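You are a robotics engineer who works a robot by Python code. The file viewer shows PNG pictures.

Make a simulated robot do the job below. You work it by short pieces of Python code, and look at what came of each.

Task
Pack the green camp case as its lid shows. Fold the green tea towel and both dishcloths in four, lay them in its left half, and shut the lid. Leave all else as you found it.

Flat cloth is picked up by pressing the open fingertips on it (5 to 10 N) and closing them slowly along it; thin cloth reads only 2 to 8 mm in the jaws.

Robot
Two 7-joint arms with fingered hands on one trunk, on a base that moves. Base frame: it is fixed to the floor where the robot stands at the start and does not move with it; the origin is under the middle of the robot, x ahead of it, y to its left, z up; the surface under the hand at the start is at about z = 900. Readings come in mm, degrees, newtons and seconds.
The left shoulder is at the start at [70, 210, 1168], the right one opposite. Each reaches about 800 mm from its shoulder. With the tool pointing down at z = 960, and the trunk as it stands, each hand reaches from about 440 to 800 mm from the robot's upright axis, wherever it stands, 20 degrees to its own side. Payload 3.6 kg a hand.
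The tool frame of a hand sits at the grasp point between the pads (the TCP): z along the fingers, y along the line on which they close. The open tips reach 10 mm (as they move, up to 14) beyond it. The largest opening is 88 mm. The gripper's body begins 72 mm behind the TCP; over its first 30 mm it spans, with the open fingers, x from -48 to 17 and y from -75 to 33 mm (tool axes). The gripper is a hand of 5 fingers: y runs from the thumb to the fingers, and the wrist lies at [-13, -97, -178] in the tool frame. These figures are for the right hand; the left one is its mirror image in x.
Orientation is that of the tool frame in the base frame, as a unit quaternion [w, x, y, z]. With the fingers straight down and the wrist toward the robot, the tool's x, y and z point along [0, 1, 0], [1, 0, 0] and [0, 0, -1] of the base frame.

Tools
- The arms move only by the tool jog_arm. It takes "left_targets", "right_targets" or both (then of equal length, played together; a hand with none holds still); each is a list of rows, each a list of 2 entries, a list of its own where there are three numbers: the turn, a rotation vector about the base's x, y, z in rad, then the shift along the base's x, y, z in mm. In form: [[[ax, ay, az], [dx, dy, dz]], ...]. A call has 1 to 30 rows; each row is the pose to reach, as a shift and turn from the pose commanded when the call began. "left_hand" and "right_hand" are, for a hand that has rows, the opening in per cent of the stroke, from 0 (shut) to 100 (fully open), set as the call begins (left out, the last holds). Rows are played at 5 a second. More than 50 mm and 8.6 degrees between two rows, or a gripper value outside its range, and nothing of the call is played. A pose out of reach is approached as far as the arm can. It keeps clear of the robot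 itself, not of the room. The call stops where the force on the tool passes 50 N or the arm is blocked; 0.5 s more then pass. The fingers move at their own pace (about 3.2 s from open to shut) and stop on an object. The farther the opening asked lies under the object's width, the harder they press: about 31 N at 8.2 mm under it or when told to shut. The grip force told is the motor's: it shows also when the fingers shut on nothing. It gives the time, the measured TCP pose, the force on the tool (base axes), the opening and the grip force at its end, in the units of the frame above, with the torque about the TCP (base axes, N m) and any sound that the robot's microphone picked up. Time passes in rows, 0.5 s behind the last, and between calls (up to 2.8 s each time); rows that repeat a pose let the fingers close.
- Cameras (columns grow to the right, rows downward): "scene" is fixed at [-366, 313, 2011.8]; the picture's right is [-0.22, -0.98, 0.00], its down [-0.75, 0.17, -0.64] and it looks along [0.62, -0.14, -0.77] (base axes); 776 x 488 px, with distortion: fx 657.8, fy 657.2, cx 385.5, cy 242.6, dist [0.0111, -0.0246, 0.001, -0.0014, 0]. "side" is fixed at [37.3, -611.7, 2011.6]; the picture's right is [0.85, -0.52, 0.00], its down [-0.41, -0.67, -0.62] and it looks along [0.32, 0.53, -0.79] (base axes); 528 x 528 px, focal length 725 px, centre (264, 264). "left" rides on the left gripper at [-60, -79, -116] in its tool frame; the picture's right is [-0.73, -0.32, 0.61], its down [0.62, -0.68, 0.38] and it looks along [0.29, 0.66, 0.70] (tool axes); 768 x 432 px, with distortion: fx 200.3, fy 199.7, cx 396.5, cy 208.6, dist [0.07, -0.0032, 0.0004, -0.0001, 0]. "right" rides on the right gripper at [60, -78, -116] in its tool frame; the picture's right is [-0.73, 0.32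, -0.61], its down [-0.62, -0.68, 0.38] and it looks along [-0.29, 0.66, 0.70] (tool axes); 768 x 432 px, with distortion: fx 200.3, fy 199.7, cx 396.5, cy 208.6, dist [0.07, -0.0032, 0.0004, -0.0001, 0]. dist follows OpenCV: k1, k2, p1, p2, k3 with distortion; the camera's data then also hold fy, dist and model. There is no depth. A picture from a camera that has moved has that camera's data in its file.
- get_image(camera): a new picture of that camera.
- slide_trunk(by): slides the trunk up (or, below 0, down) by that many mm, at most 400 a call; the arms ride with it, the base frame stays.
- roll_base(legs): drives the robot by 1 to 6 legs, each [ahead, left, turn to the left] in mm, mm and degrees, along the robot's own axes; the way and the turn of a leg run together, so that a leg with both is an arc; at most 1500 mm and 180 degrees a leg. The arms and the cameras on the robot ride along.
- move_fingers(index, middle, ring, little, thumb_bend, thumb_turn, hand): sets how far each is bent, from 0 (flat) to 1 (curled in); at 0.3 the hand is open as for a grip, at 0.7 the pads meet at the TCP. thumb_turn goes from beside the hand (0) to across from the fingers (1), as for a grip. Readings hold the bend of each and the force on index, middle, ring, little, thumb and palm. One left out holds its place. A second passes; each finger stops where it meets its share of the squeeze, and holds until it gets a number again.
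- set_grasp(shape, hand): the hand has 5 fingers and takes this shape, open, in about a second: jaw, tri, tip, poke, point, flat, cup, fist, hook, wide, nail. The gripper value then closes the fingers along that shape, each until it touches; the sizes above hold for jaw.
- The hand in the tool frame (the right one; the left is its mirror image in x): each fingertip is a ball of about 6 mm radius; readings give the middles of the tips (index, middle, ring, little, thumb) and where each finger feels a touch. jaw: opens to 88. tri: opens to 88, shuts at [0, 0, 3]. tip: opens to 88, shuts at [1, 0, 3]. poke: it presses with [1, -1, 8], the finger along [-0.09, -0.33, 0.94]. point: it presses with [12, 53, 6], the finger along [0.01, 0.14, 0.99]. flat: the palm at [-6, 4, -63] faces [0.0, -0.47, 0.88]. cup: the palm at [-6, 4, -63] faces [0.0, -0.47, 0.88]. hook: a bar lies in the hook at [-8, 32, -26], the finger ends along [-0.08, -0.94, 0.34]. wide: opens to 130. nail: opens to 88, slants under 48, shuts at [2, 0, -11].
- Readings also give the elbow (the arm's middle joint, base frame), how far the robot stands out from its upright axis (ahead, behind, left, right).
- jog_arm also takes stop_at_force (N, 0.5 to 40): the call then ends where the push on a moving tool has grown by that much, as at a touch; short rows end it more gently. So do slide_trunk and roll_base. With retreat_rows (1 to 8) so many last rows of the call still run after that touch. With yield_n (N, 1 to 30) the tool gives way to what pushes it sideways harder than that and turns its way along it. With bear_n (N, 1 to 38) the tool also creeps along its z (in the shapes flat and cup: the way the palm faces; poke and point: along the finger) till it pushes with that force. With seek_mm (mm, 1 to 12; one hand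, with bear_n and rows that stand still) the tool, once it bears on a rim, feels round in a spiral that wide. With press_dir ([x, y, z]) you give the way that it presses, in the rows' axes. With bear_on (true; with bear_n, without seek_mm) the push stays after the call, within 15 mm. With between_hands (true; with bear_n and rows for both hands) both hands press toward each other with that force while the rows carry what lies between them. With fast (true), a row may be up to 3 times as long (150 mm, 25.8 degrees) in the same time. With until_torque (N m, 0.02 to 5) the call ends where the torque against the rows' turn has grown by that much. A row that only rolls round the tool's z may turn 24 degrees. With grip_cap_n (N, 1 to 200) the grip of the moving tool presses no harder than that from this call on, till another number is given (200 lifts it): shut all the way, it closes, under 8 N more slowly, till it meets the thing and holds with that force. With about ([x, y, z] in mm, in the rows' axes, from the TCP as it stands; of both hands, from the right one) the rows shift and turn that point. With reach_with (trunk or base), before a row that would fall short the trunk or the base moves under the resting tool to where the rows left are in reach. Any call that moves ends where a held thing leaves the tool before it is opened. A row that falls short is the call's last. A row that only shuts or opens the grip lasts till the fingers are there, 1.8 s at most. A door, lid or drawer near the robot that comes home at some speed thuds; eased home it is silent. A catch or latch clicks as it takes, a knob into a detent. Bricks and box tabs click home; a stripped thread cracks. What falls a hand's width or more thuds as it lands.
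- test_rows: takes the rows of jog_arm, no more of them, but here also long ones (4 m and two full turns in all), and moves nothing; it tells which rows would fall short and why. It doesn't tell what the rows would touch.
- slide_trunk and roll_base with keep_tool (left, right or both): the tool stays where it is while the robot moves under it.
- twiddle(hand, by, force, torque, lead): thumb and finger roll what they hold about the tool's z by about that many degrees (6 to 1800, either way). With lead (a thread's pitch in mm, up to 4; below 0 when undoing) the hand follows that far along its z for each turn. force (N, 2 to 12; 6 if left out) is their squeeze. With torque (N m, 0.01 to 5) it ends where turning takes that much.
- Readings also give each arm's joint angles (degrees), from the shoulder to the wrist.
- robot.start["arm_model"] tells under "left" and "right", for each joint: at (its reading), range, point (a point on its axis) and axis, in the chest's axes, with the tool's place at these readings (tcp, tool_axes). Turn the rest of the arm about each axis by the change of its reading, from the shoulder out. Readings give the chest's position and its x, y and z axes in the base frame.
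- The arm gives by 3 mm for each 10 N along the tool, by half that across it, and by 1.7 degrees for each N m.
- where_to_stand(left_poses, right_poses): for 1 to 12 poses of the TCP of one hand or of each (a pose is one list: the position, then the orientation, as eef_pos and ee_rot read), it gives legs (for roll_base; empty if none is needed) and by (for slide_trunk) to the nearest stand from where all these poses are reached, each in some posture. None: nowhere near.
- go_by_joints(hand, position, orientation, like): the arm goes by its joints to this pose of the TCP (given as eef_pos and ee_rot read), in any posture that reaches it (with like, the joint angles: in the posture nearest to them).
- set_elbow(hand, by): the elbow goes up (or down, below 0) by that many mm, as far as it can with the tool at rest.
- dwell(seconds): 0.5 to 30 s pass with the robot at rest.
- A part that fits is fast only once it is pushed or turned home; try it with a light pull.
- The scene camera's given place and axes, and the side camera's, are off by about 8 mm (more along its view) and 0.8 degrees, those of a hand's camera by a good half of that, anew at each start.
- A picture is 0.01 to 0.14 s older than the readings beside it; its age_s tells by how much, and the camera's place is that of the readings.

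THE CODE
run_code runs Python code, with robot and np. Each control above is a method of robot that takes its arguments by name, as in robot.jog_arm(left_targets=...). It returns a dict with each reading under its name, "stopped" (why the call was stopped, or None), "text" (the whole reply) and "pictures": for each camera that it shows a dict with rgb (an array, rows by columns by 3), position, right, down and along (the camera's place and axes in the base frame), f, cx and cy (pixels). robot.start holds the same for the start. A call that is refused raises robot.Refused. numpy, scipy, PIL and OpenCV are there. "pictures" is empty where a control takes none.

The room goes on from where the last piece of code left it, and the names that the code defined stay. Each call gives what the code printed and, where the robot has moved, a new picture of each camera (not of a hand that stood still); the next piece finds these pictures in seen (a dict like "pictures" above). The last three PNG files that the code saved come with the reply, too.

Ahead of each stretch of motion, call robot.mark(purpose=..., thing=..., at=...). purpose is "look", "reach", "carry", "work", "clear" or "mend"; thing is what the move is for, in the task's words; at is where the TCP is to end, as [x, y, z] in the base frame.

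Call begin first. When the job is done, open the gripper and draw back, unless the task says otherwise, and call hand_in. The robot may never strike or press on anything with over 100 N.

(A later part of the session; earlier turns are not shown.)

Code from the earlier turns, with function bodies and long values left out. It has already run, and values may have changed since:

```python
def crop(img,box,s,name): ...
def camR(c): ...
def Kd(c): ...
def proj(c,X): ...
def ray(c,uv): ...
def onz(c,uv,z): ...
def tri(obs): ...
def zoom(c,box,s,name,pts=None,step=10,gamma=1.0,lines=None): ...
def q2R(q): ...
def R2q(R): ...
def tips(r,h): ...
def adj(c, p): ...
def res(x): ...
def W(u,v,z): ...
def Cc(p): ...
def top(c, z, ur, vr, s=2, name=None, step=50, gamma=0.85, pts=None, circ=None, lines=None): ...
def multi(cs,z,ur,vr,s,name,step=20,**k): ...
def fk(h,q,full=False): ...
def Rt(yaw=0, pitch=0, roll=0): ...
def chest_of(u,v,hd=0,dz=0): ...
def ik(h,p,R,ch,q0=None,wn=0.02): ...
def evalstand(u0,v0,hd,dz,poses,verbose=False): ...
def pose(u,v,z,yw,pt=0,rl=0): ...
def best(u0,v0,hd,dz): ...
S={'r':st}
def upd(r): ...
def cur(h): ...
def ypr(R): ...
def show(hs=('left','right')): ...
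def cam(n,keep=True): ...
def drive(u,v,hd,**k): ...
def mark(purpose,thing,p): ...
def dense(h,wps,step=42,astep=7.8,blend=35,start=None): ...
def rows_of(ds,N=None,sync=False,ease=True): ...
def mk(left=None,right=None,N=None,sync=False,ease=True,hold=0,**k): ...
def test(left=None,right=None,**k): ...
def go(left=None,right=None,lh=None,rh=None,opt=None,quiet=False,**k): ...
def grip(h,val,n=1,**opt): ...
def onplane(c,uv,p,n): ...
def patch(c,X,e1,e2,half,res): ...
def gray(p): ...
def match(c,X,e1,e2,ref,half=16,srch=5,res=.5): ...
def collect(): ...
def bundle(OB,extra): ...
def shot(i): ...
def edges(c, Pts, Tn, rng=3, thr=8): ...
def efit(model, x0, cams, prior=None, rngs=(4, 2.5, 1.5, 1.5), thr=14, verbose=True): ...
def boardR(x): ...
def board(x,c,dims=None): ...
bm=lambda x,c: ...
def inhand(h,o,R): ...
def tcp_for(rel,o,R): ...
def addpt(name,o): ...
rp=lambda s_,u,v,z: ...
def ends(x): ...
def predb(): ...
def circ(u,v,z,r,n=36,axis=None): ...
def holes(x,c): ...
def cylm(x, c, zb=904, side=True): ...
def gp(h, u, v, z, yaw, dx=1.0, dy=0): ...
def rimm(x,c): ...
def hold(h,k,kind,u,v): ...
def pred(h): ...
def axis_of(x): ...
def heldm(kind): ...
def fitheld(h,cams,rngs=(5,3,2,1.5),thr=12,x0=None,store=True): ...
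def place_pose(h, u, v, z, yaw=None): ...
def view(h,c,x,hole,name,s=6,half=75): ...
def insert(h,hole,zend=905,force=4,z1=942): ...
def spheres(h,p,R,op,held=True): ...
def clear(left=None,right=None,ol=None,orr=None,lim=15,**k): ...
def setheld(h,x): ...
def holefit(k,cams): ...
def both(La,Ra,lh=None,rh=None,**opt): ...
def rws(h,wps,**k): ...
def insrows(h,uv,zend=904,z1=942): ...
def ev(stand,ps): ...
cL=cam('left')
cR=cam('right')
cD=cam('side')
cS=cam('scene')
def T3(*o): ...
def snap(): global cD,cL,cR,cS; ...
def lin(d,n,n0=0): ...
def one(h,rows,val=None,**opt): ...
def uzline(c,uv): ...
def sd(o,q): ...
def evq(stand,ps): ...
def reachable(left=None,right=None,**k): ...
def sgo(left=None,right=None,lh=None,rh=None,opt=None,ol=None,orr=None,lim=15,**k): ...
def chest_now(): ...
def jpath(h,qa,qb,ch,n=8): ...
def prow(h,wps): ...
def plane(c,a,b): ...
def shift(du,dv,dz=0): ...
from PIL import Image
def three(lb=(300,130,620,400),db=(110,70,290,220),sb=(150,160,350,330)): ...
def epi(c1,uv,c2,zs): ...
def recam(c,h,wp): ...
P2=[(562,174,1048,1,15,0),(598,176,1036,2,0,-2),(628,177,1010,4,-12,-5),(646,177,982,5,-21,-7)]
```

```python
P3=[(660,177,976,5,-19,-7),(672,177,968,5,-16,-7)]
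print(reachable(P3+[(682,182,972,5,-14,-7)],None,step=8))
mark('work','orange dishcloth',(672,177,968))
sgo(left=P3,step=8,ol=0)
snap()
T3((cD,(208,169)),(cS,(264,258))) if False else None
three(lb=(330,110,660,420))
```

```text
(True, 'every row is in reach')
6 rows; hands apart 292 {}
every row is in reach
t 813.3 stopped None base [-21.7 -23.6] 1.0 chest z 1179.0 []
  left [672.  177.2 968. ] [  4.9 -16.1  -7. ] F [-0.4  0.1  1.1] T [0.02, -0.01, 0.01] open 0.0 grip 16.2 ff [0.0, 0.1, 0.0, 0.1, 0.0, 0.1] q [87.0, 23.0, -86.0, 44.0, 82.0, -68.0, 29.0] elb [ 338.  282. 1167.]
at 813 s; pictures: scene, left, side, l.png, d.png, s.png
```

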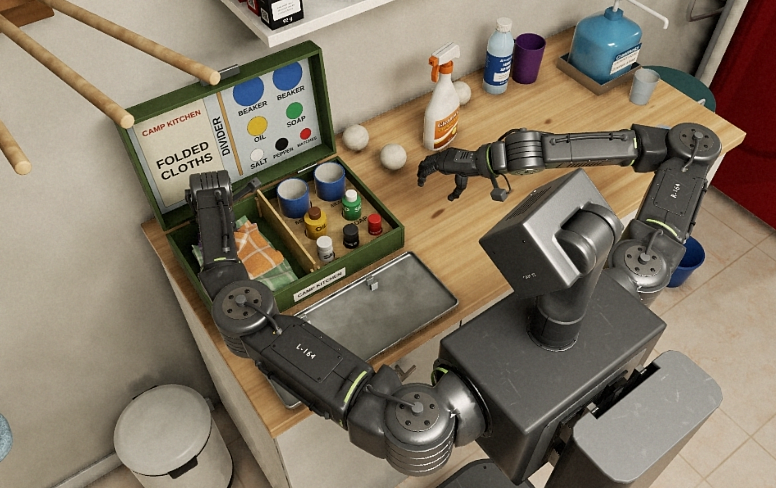

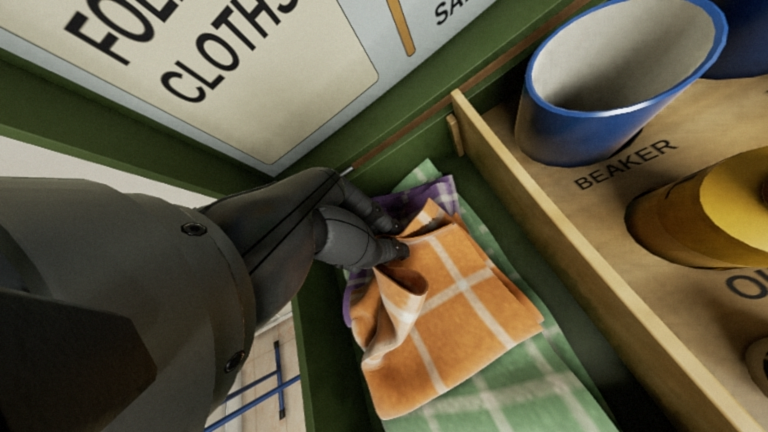

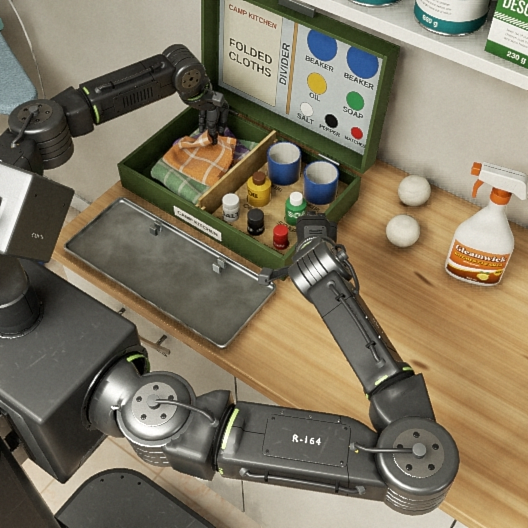

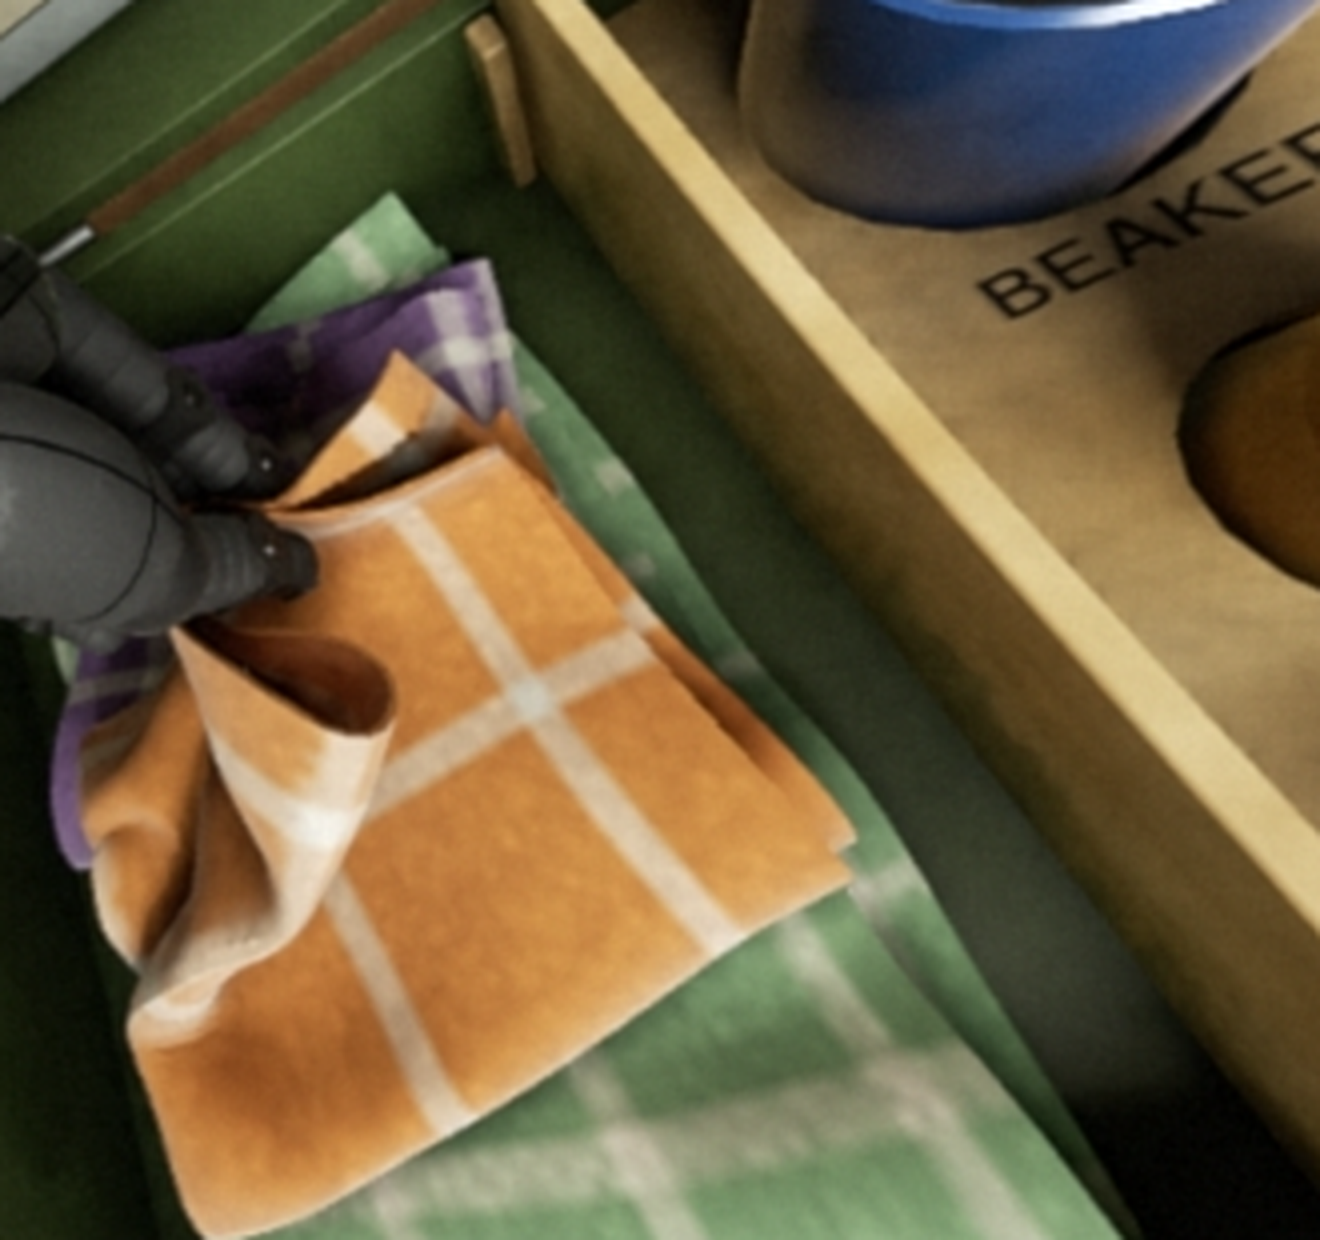

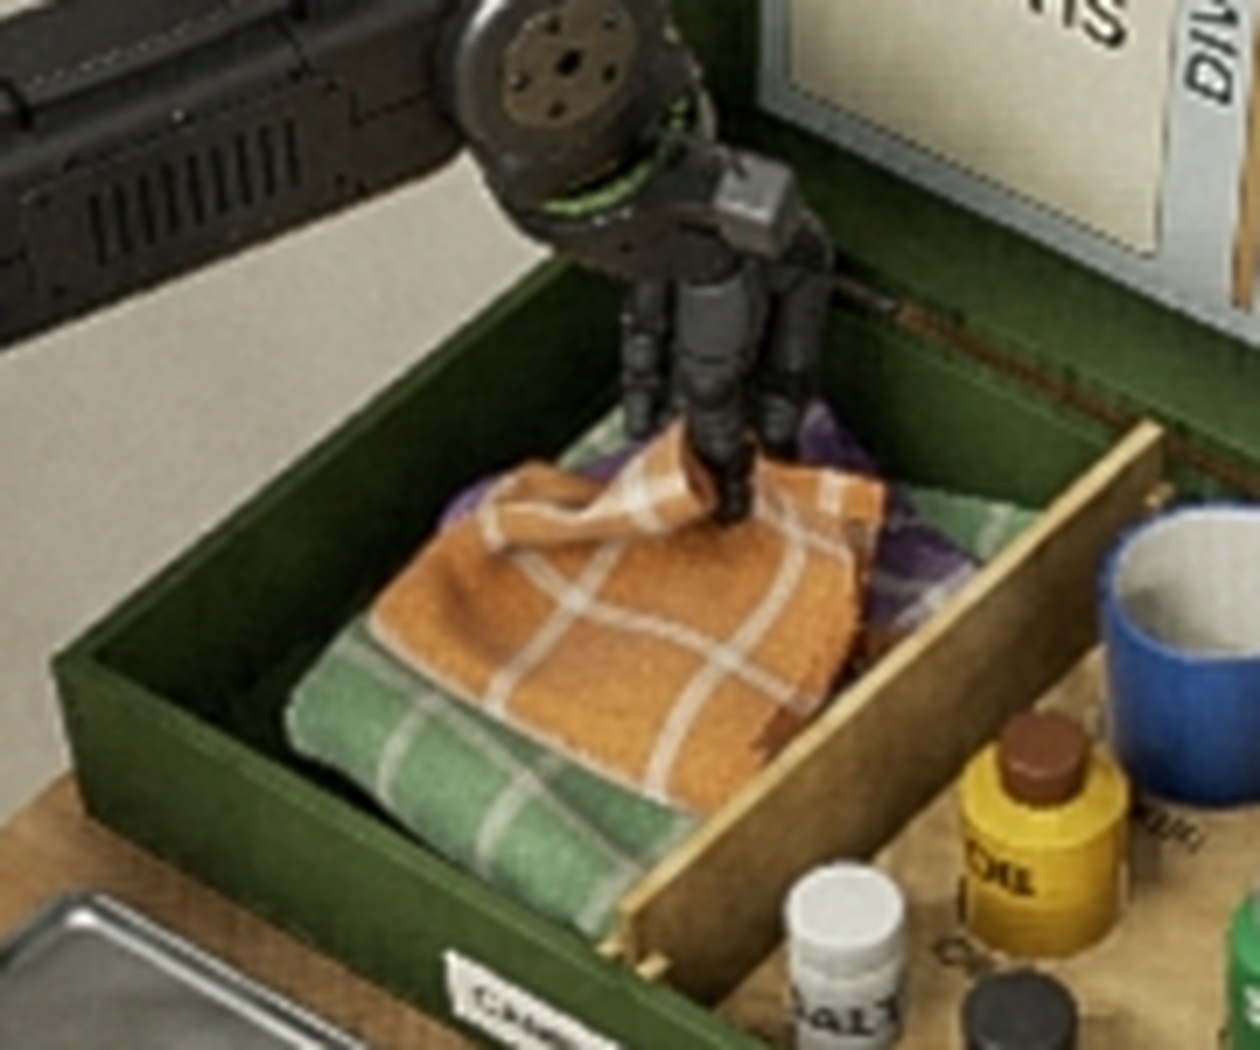

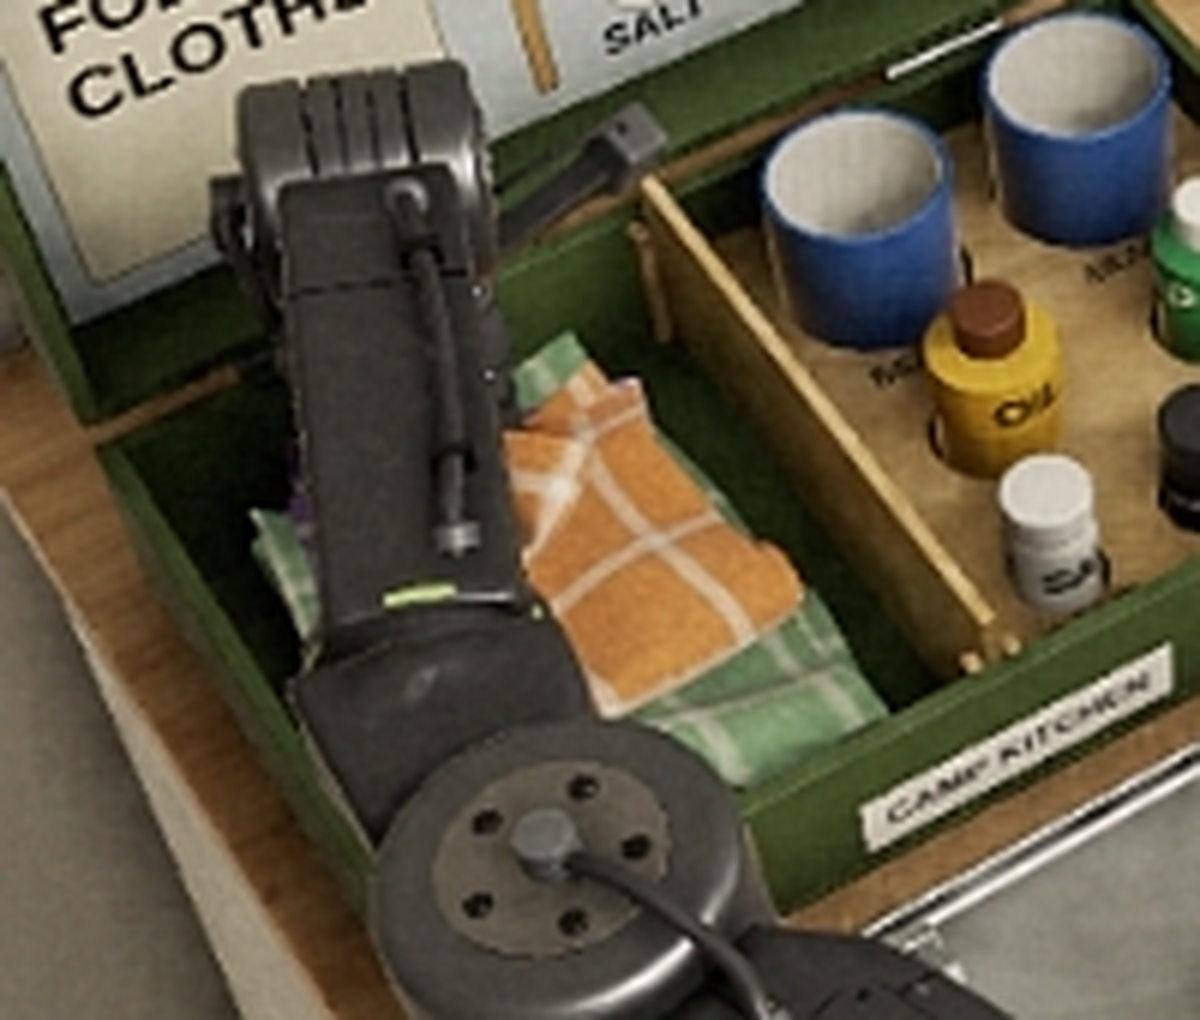

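```python
mark('clear','orange dishcloth',(682,190,974))
rows=[shift(2,0,0),shift(5,1,1),shift(8,3,2),shift(10,6,4),shift(10,10,5),shift(10,13,6)]
r=one('left',rows,val=36)
snap()
three(lb=(330,110,660,420))
```

```text
t 815.6 stopped None base [-21.7 -23.6] 1.0 chest z 1179.0 []
  left [682.  190.2 974. ] [  4.8 -16.   -7. ] F [-0.2 -0.4  1.6] T [0.08, 0.01, 0.01] open 31.2 grip 0.0 ff [0.1, 0.1, 0.0, 0.1, 0.0, 0.0] q [88.0, 21.0, -85.0, 37.0, 83.0, -69.0, 24.0] elb [ 342.  268. 1170.]
  right [ 463.7 -182.7 1068.4] [34.8 20.6 -0.1] F [-1.2  0.1  0. ] T [0.01, -0.13, -0.12] open 53.4 grip 0.0 ff [0.0, 0.0, 0.0, 0.0, 0.0, 0.0] q [97.0, 73.0, -92.0, 133.0, 60.0, -42.0, 41.0] elb [ 174. -520. 1192.]
at 816 s; pictures: scene, left, side, l.png, d.png, s.png
```

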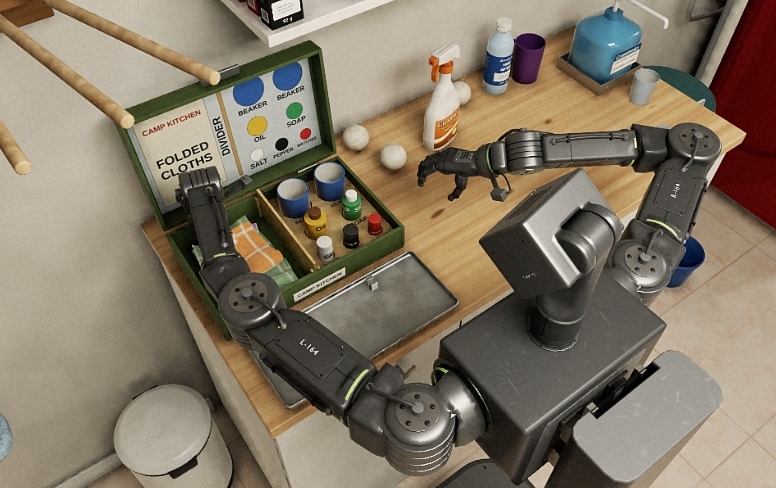

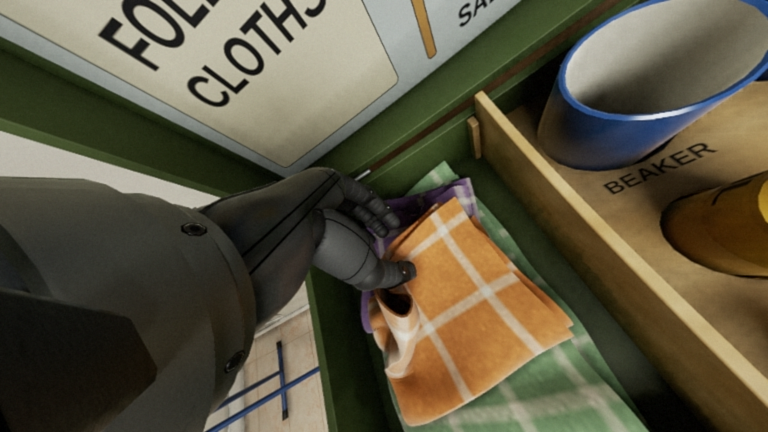

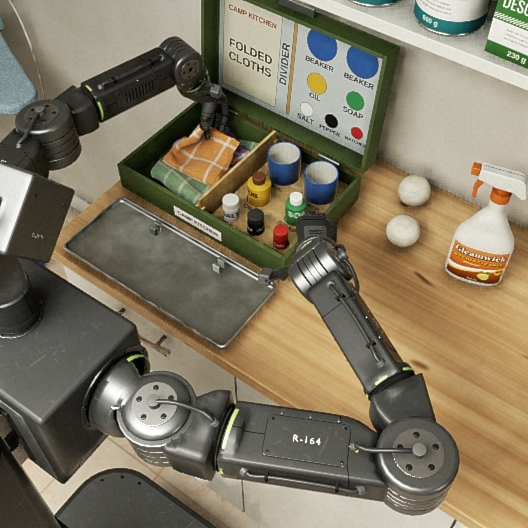

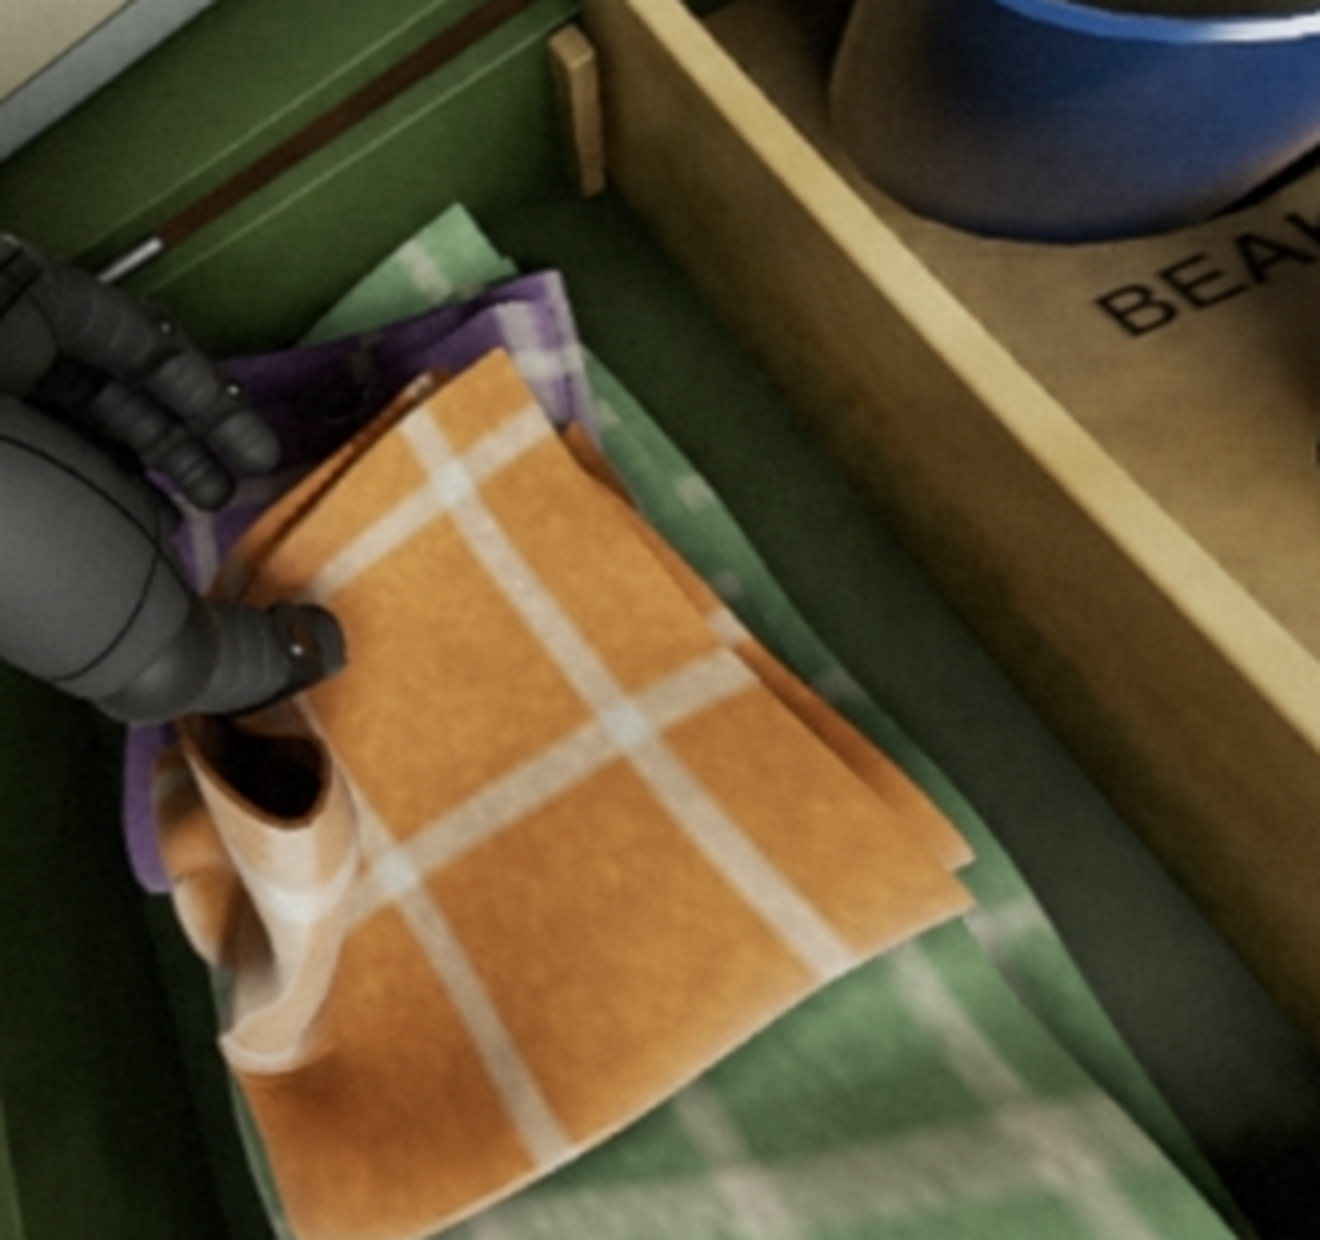

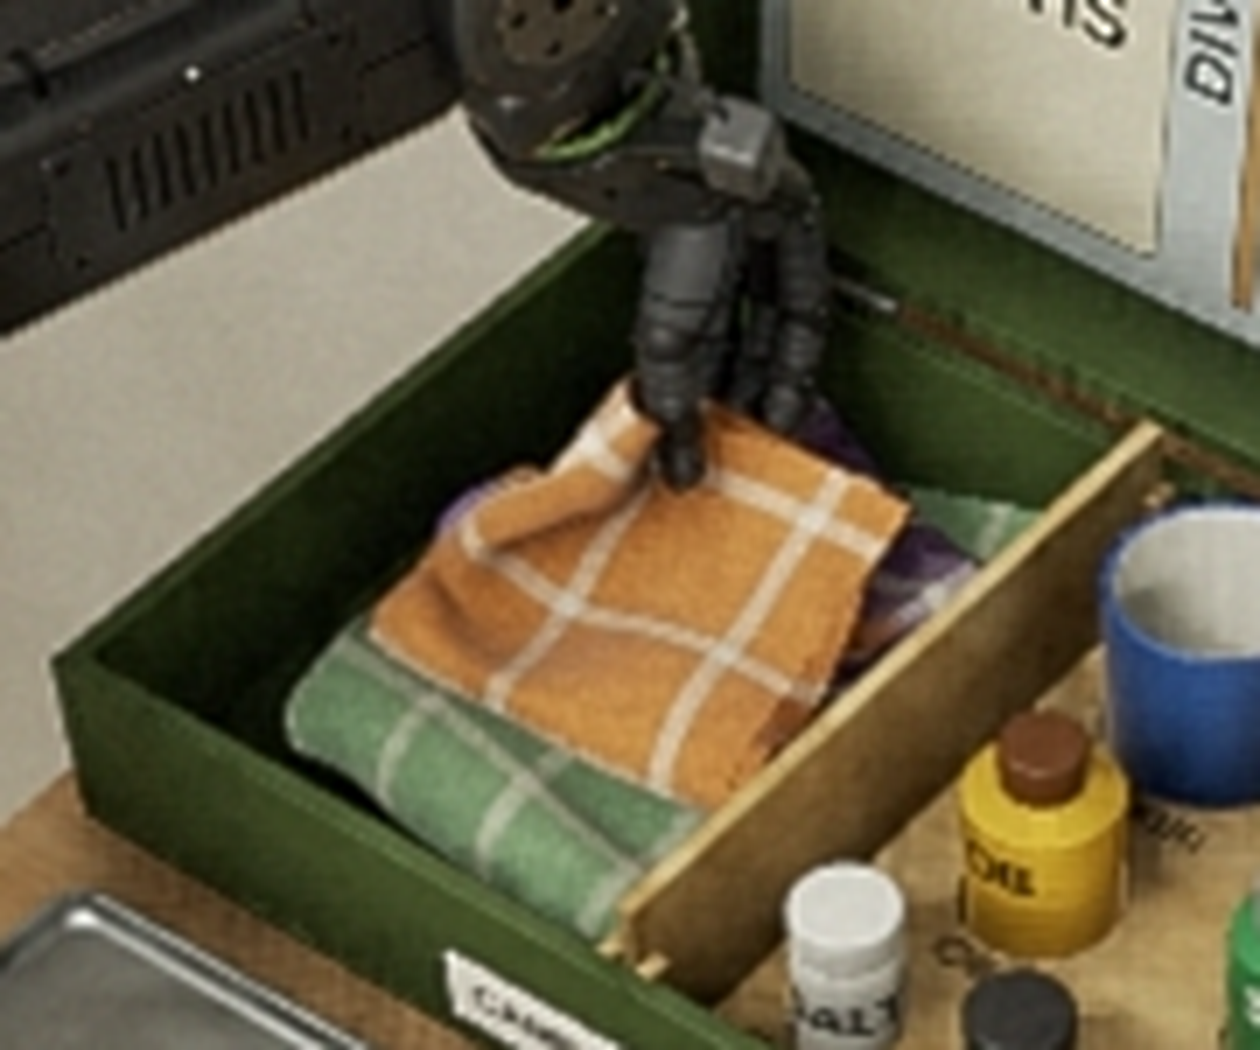

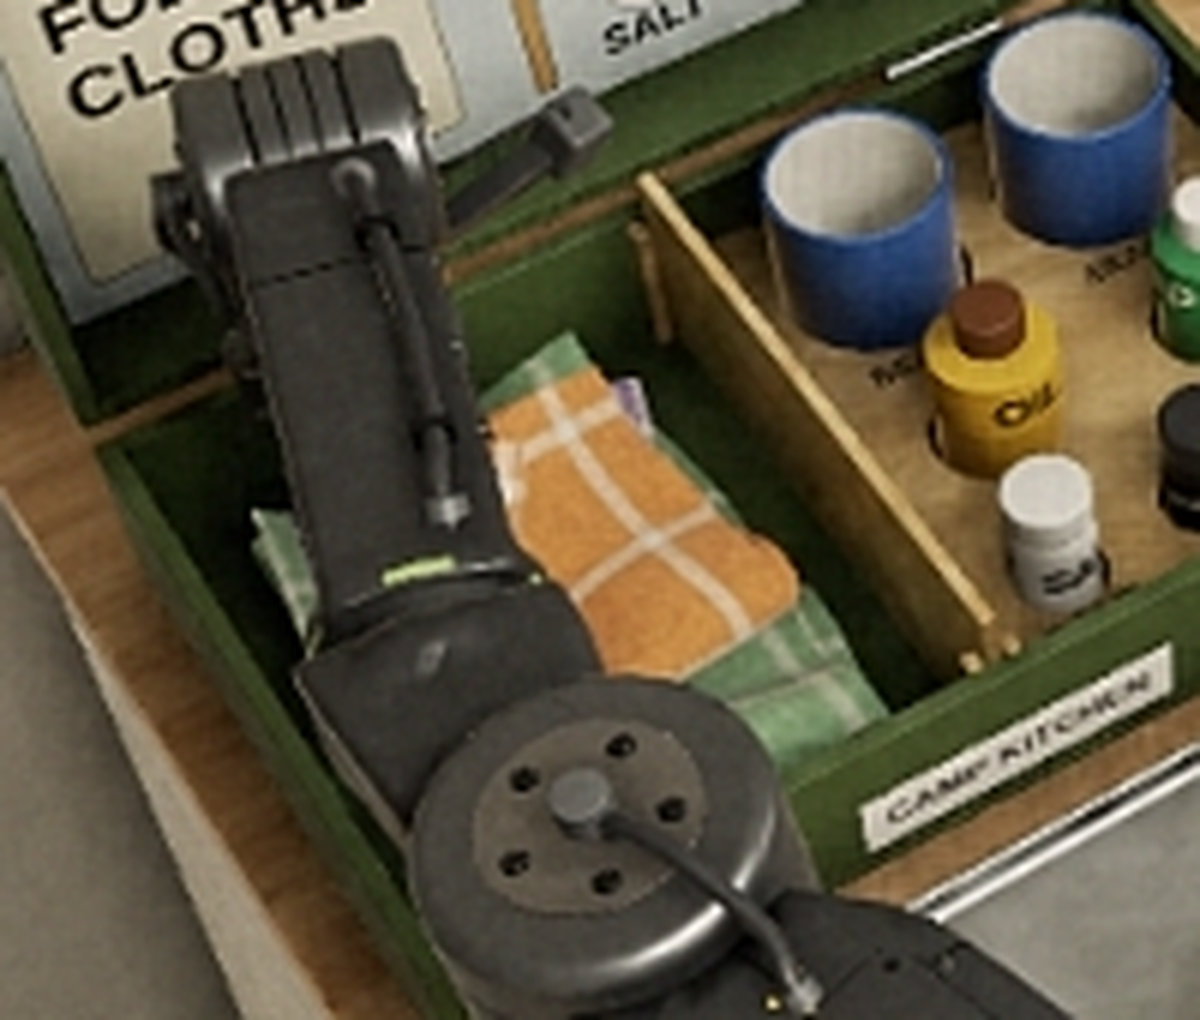

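```python
T3((cL,(404,316)),(cD,(198.5,125)))
T3((cL,(407,335)),(cD,(195,133)))
T3((cL,(396,376)),(cD,(178,148)))
T3((cL,(429,328)),(cD,(191,156)))
T3((cL,(455,197)),(cD,(239.5,142.5)),(cS,(249,221)))
print(Cc(tips(S['r'],'left')))
```

```text
[ 634.2  183.3 1026.6] [6.1, 1.3]
[ 626.1  190.6 1009.2] [0.3, 0.1]
[603.8 224.7 969. ] [4.8, 1.4]
[617.5 200.9 946.5] [0.5, 0.2]
[694.6 131.3 963.7] [0.7, 0.2, 0.1]
[[703.  187.1 965.2]
 [701.1 200.2 964.6]
 [700.7 215.1 965.4]
 [704.  228.5 972.6]
 [658.6 188.  976.8]]
at 816 s; pictures: none, as the robot has not moved
```

```python
L=[(684,166,980,2,-10,-2),(674,154,981,0,4,0),(668,158,979,0,10,0),(672,190,979,0,10,0),(682,222,981,0,10,0)]
mark('work','orange dishcloth',(682,222,981))
sgo(left=L,lh=58,step=12,ol=52)
snap()
three(lb=(330,110,660,420))
```

```text
12 rows; hands apart 241 {}
every row is in reach
t 818.5 stopped None base [-21.7 -23.6] 1.0 chest z 1182.2 []
  left [680.6 222.2 981.2] [ 0.   9.9 -0.3] F [-0.1 -1.8 -0.1] T [0.2, -0.04, 0.16] open 49.9 grip 0.1 ff [0.0, 0.0, 0.0, 0.0, 0.0, 0.0] q [89.0, 41.0, -97.0, 75.0, 58.0, -46.0, 48.0] elb [ 293.  368. 1176.]
at 818 s; pictures: scene, left, side, l.png, d.png, s.png
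```

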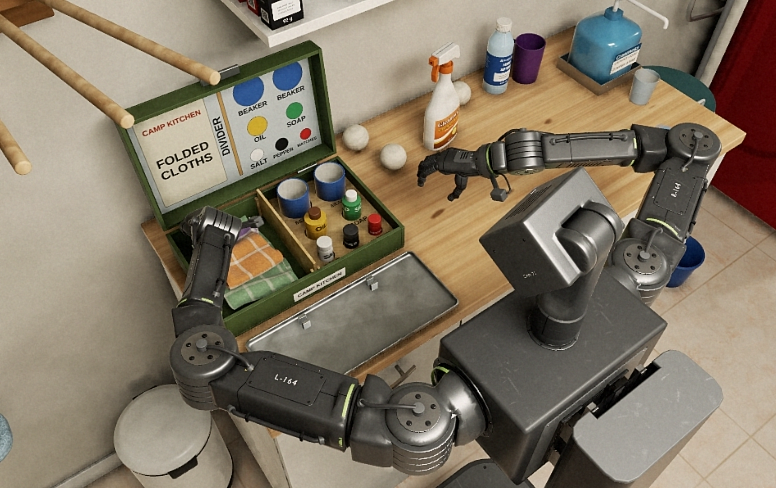

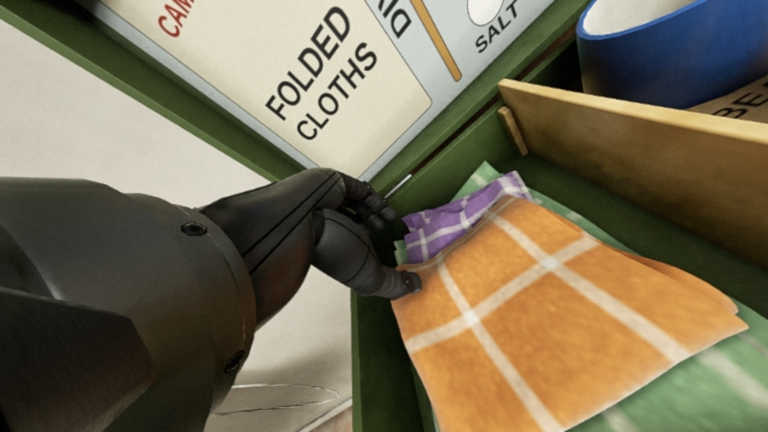

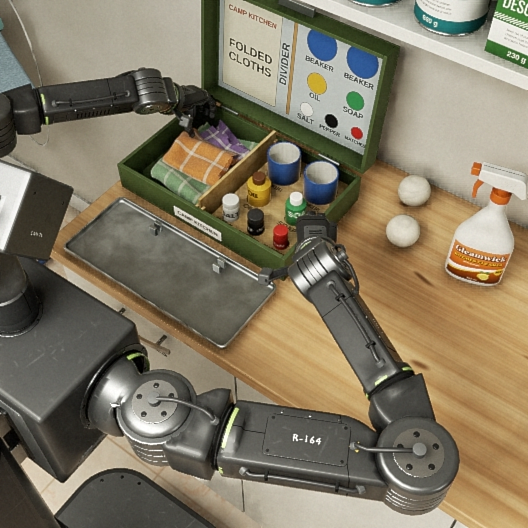

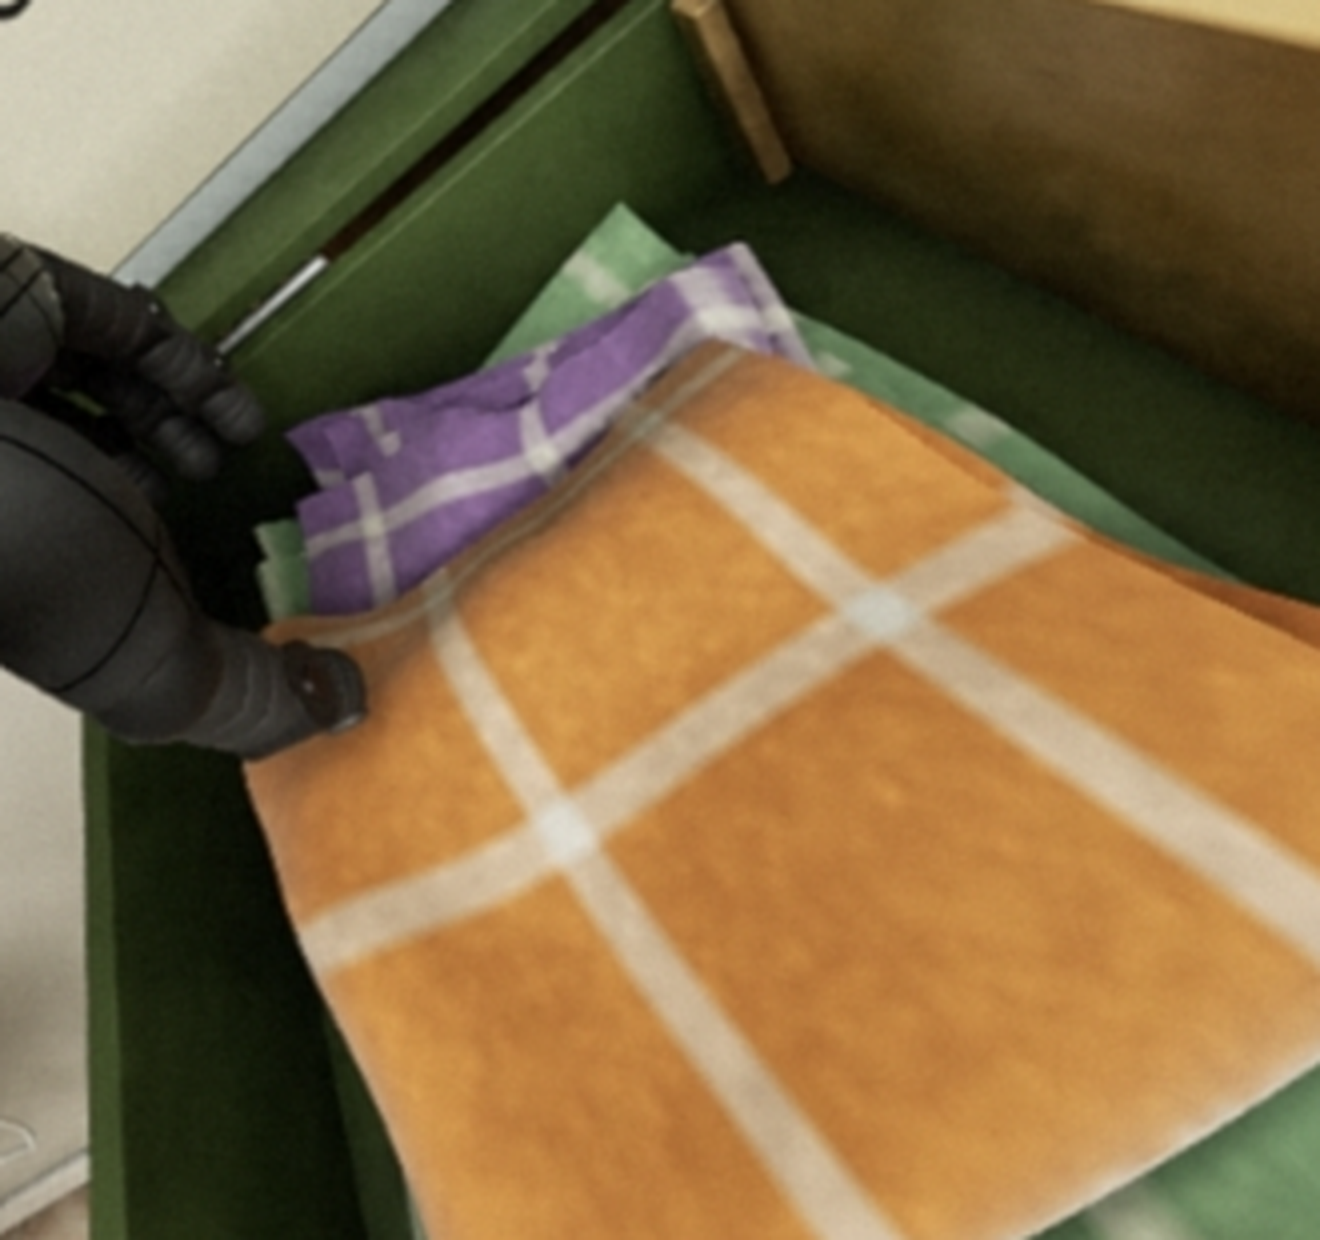

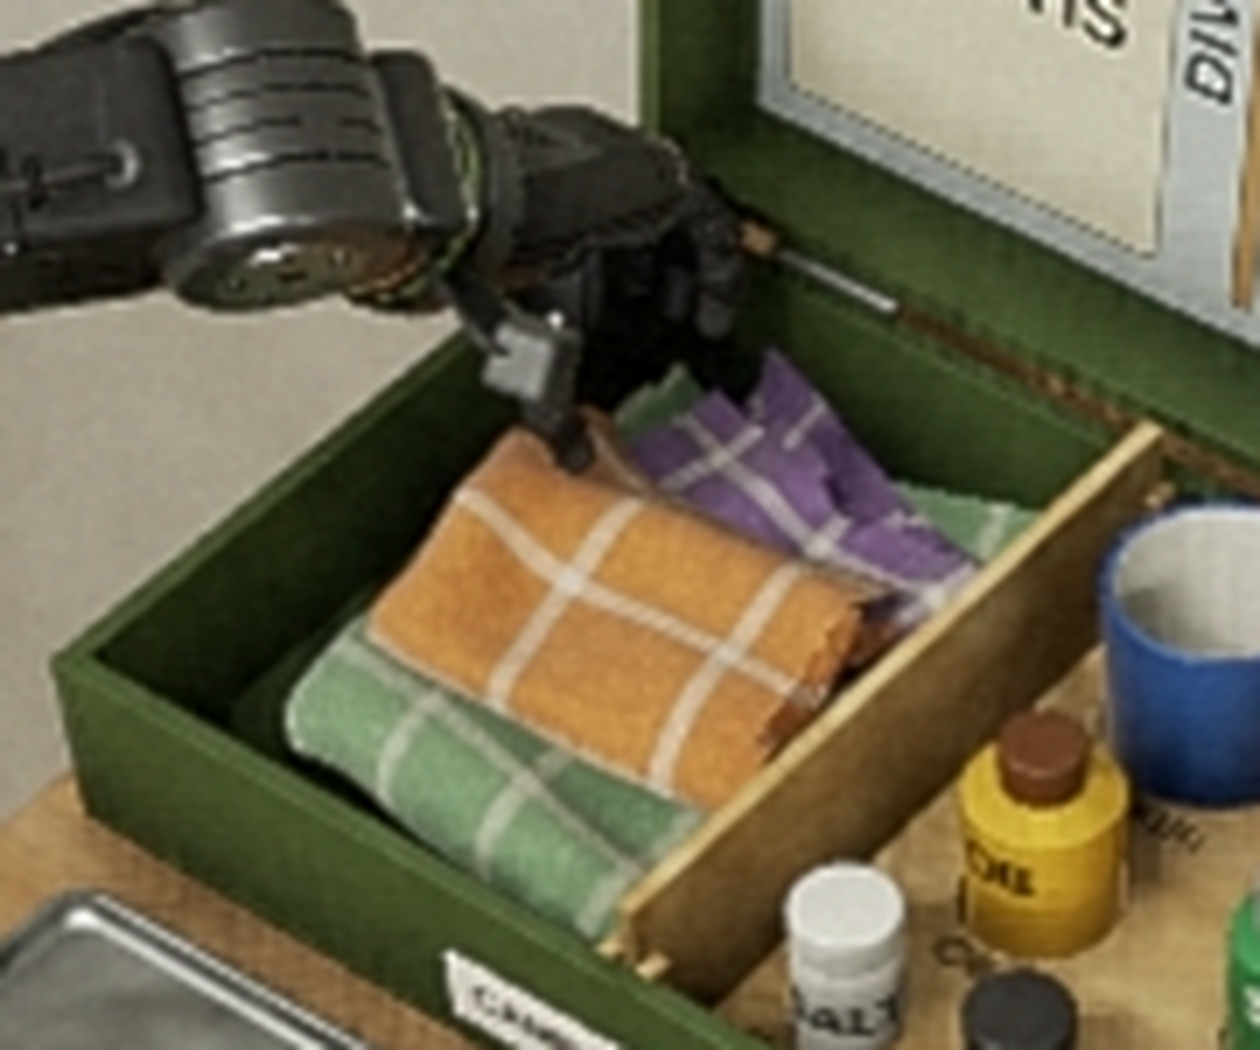

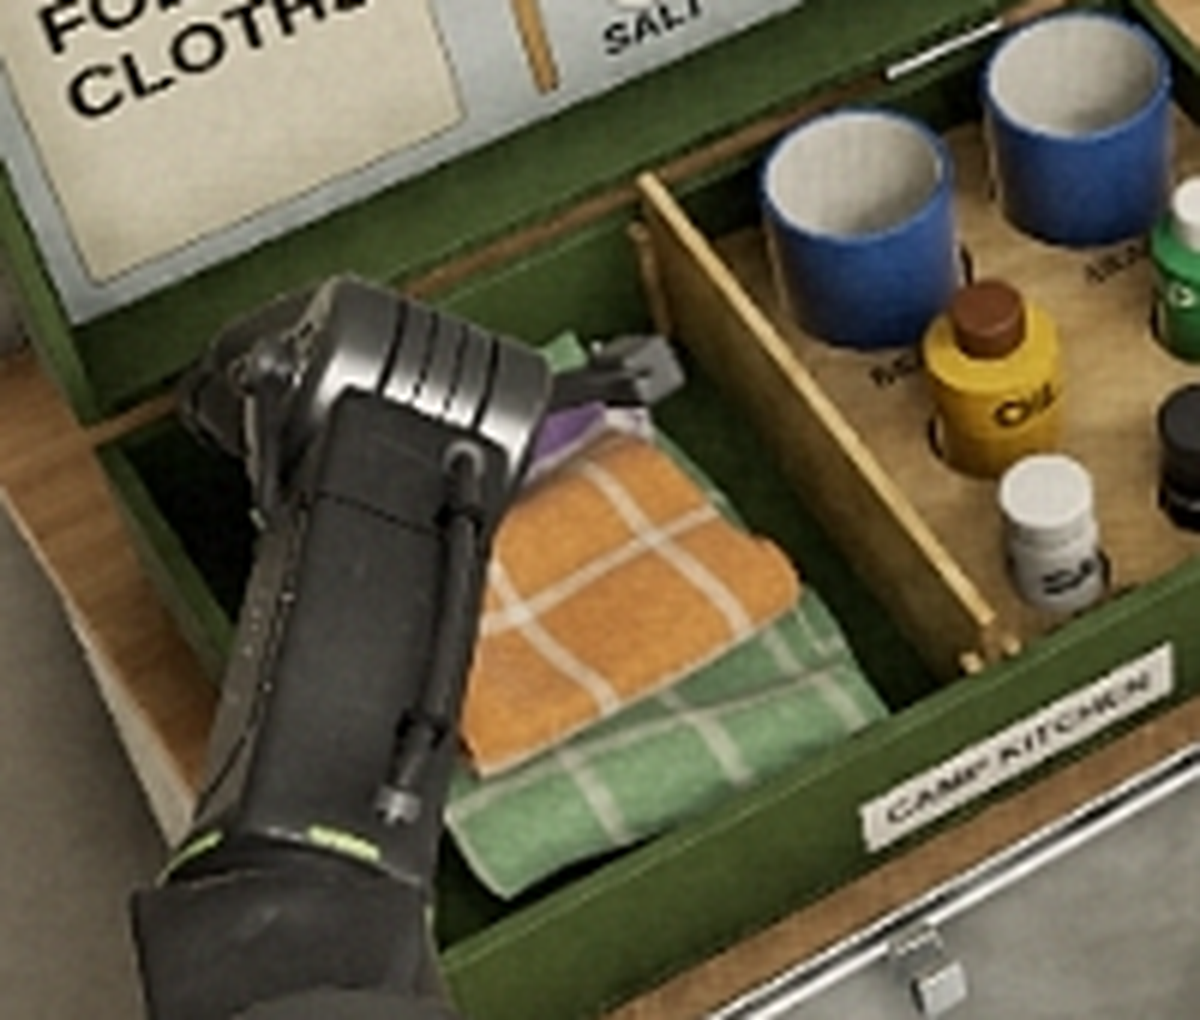

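```python
mark('clear','orange dishcloth',(700,190,1075))
sgo(left=[(684,222,1005,0,8,0,{'step':12}),(700,190,1075,0,2,0)],step=26,ol=52)
snap()
Image.fromarray(cL['rgb']).crop((380,170,640,420)).resize((1300,1250),Image.LANCZOS).save('/tmp/l.png')
zoom(cD,(140,105,260,205),10,'/tmp/d.png',step=10)
```

```text
7 rows; hands apart 301 {}
every row is in reach
t 820.9 stopped None base [-21.7 -23.6] 1.0 chest z 1182.2 []
  left [ 701.   189.8 1074.7] [-0.   2.3  0.1] F [-0.6 -0.2 -0.1] T [0.02, -0.07, 0.02] open 49.9 grip 0.1 ff [0.0, 0.0, 0.0, 0.0, 0.0, 0.1] q [98.0, 29.0, -91.0, 58.0, 74.0, -61.0, 32.0] elb [ 324.  312. 1219.]
at 821 s; pictures: scene, left, side, l.png, d.png
```

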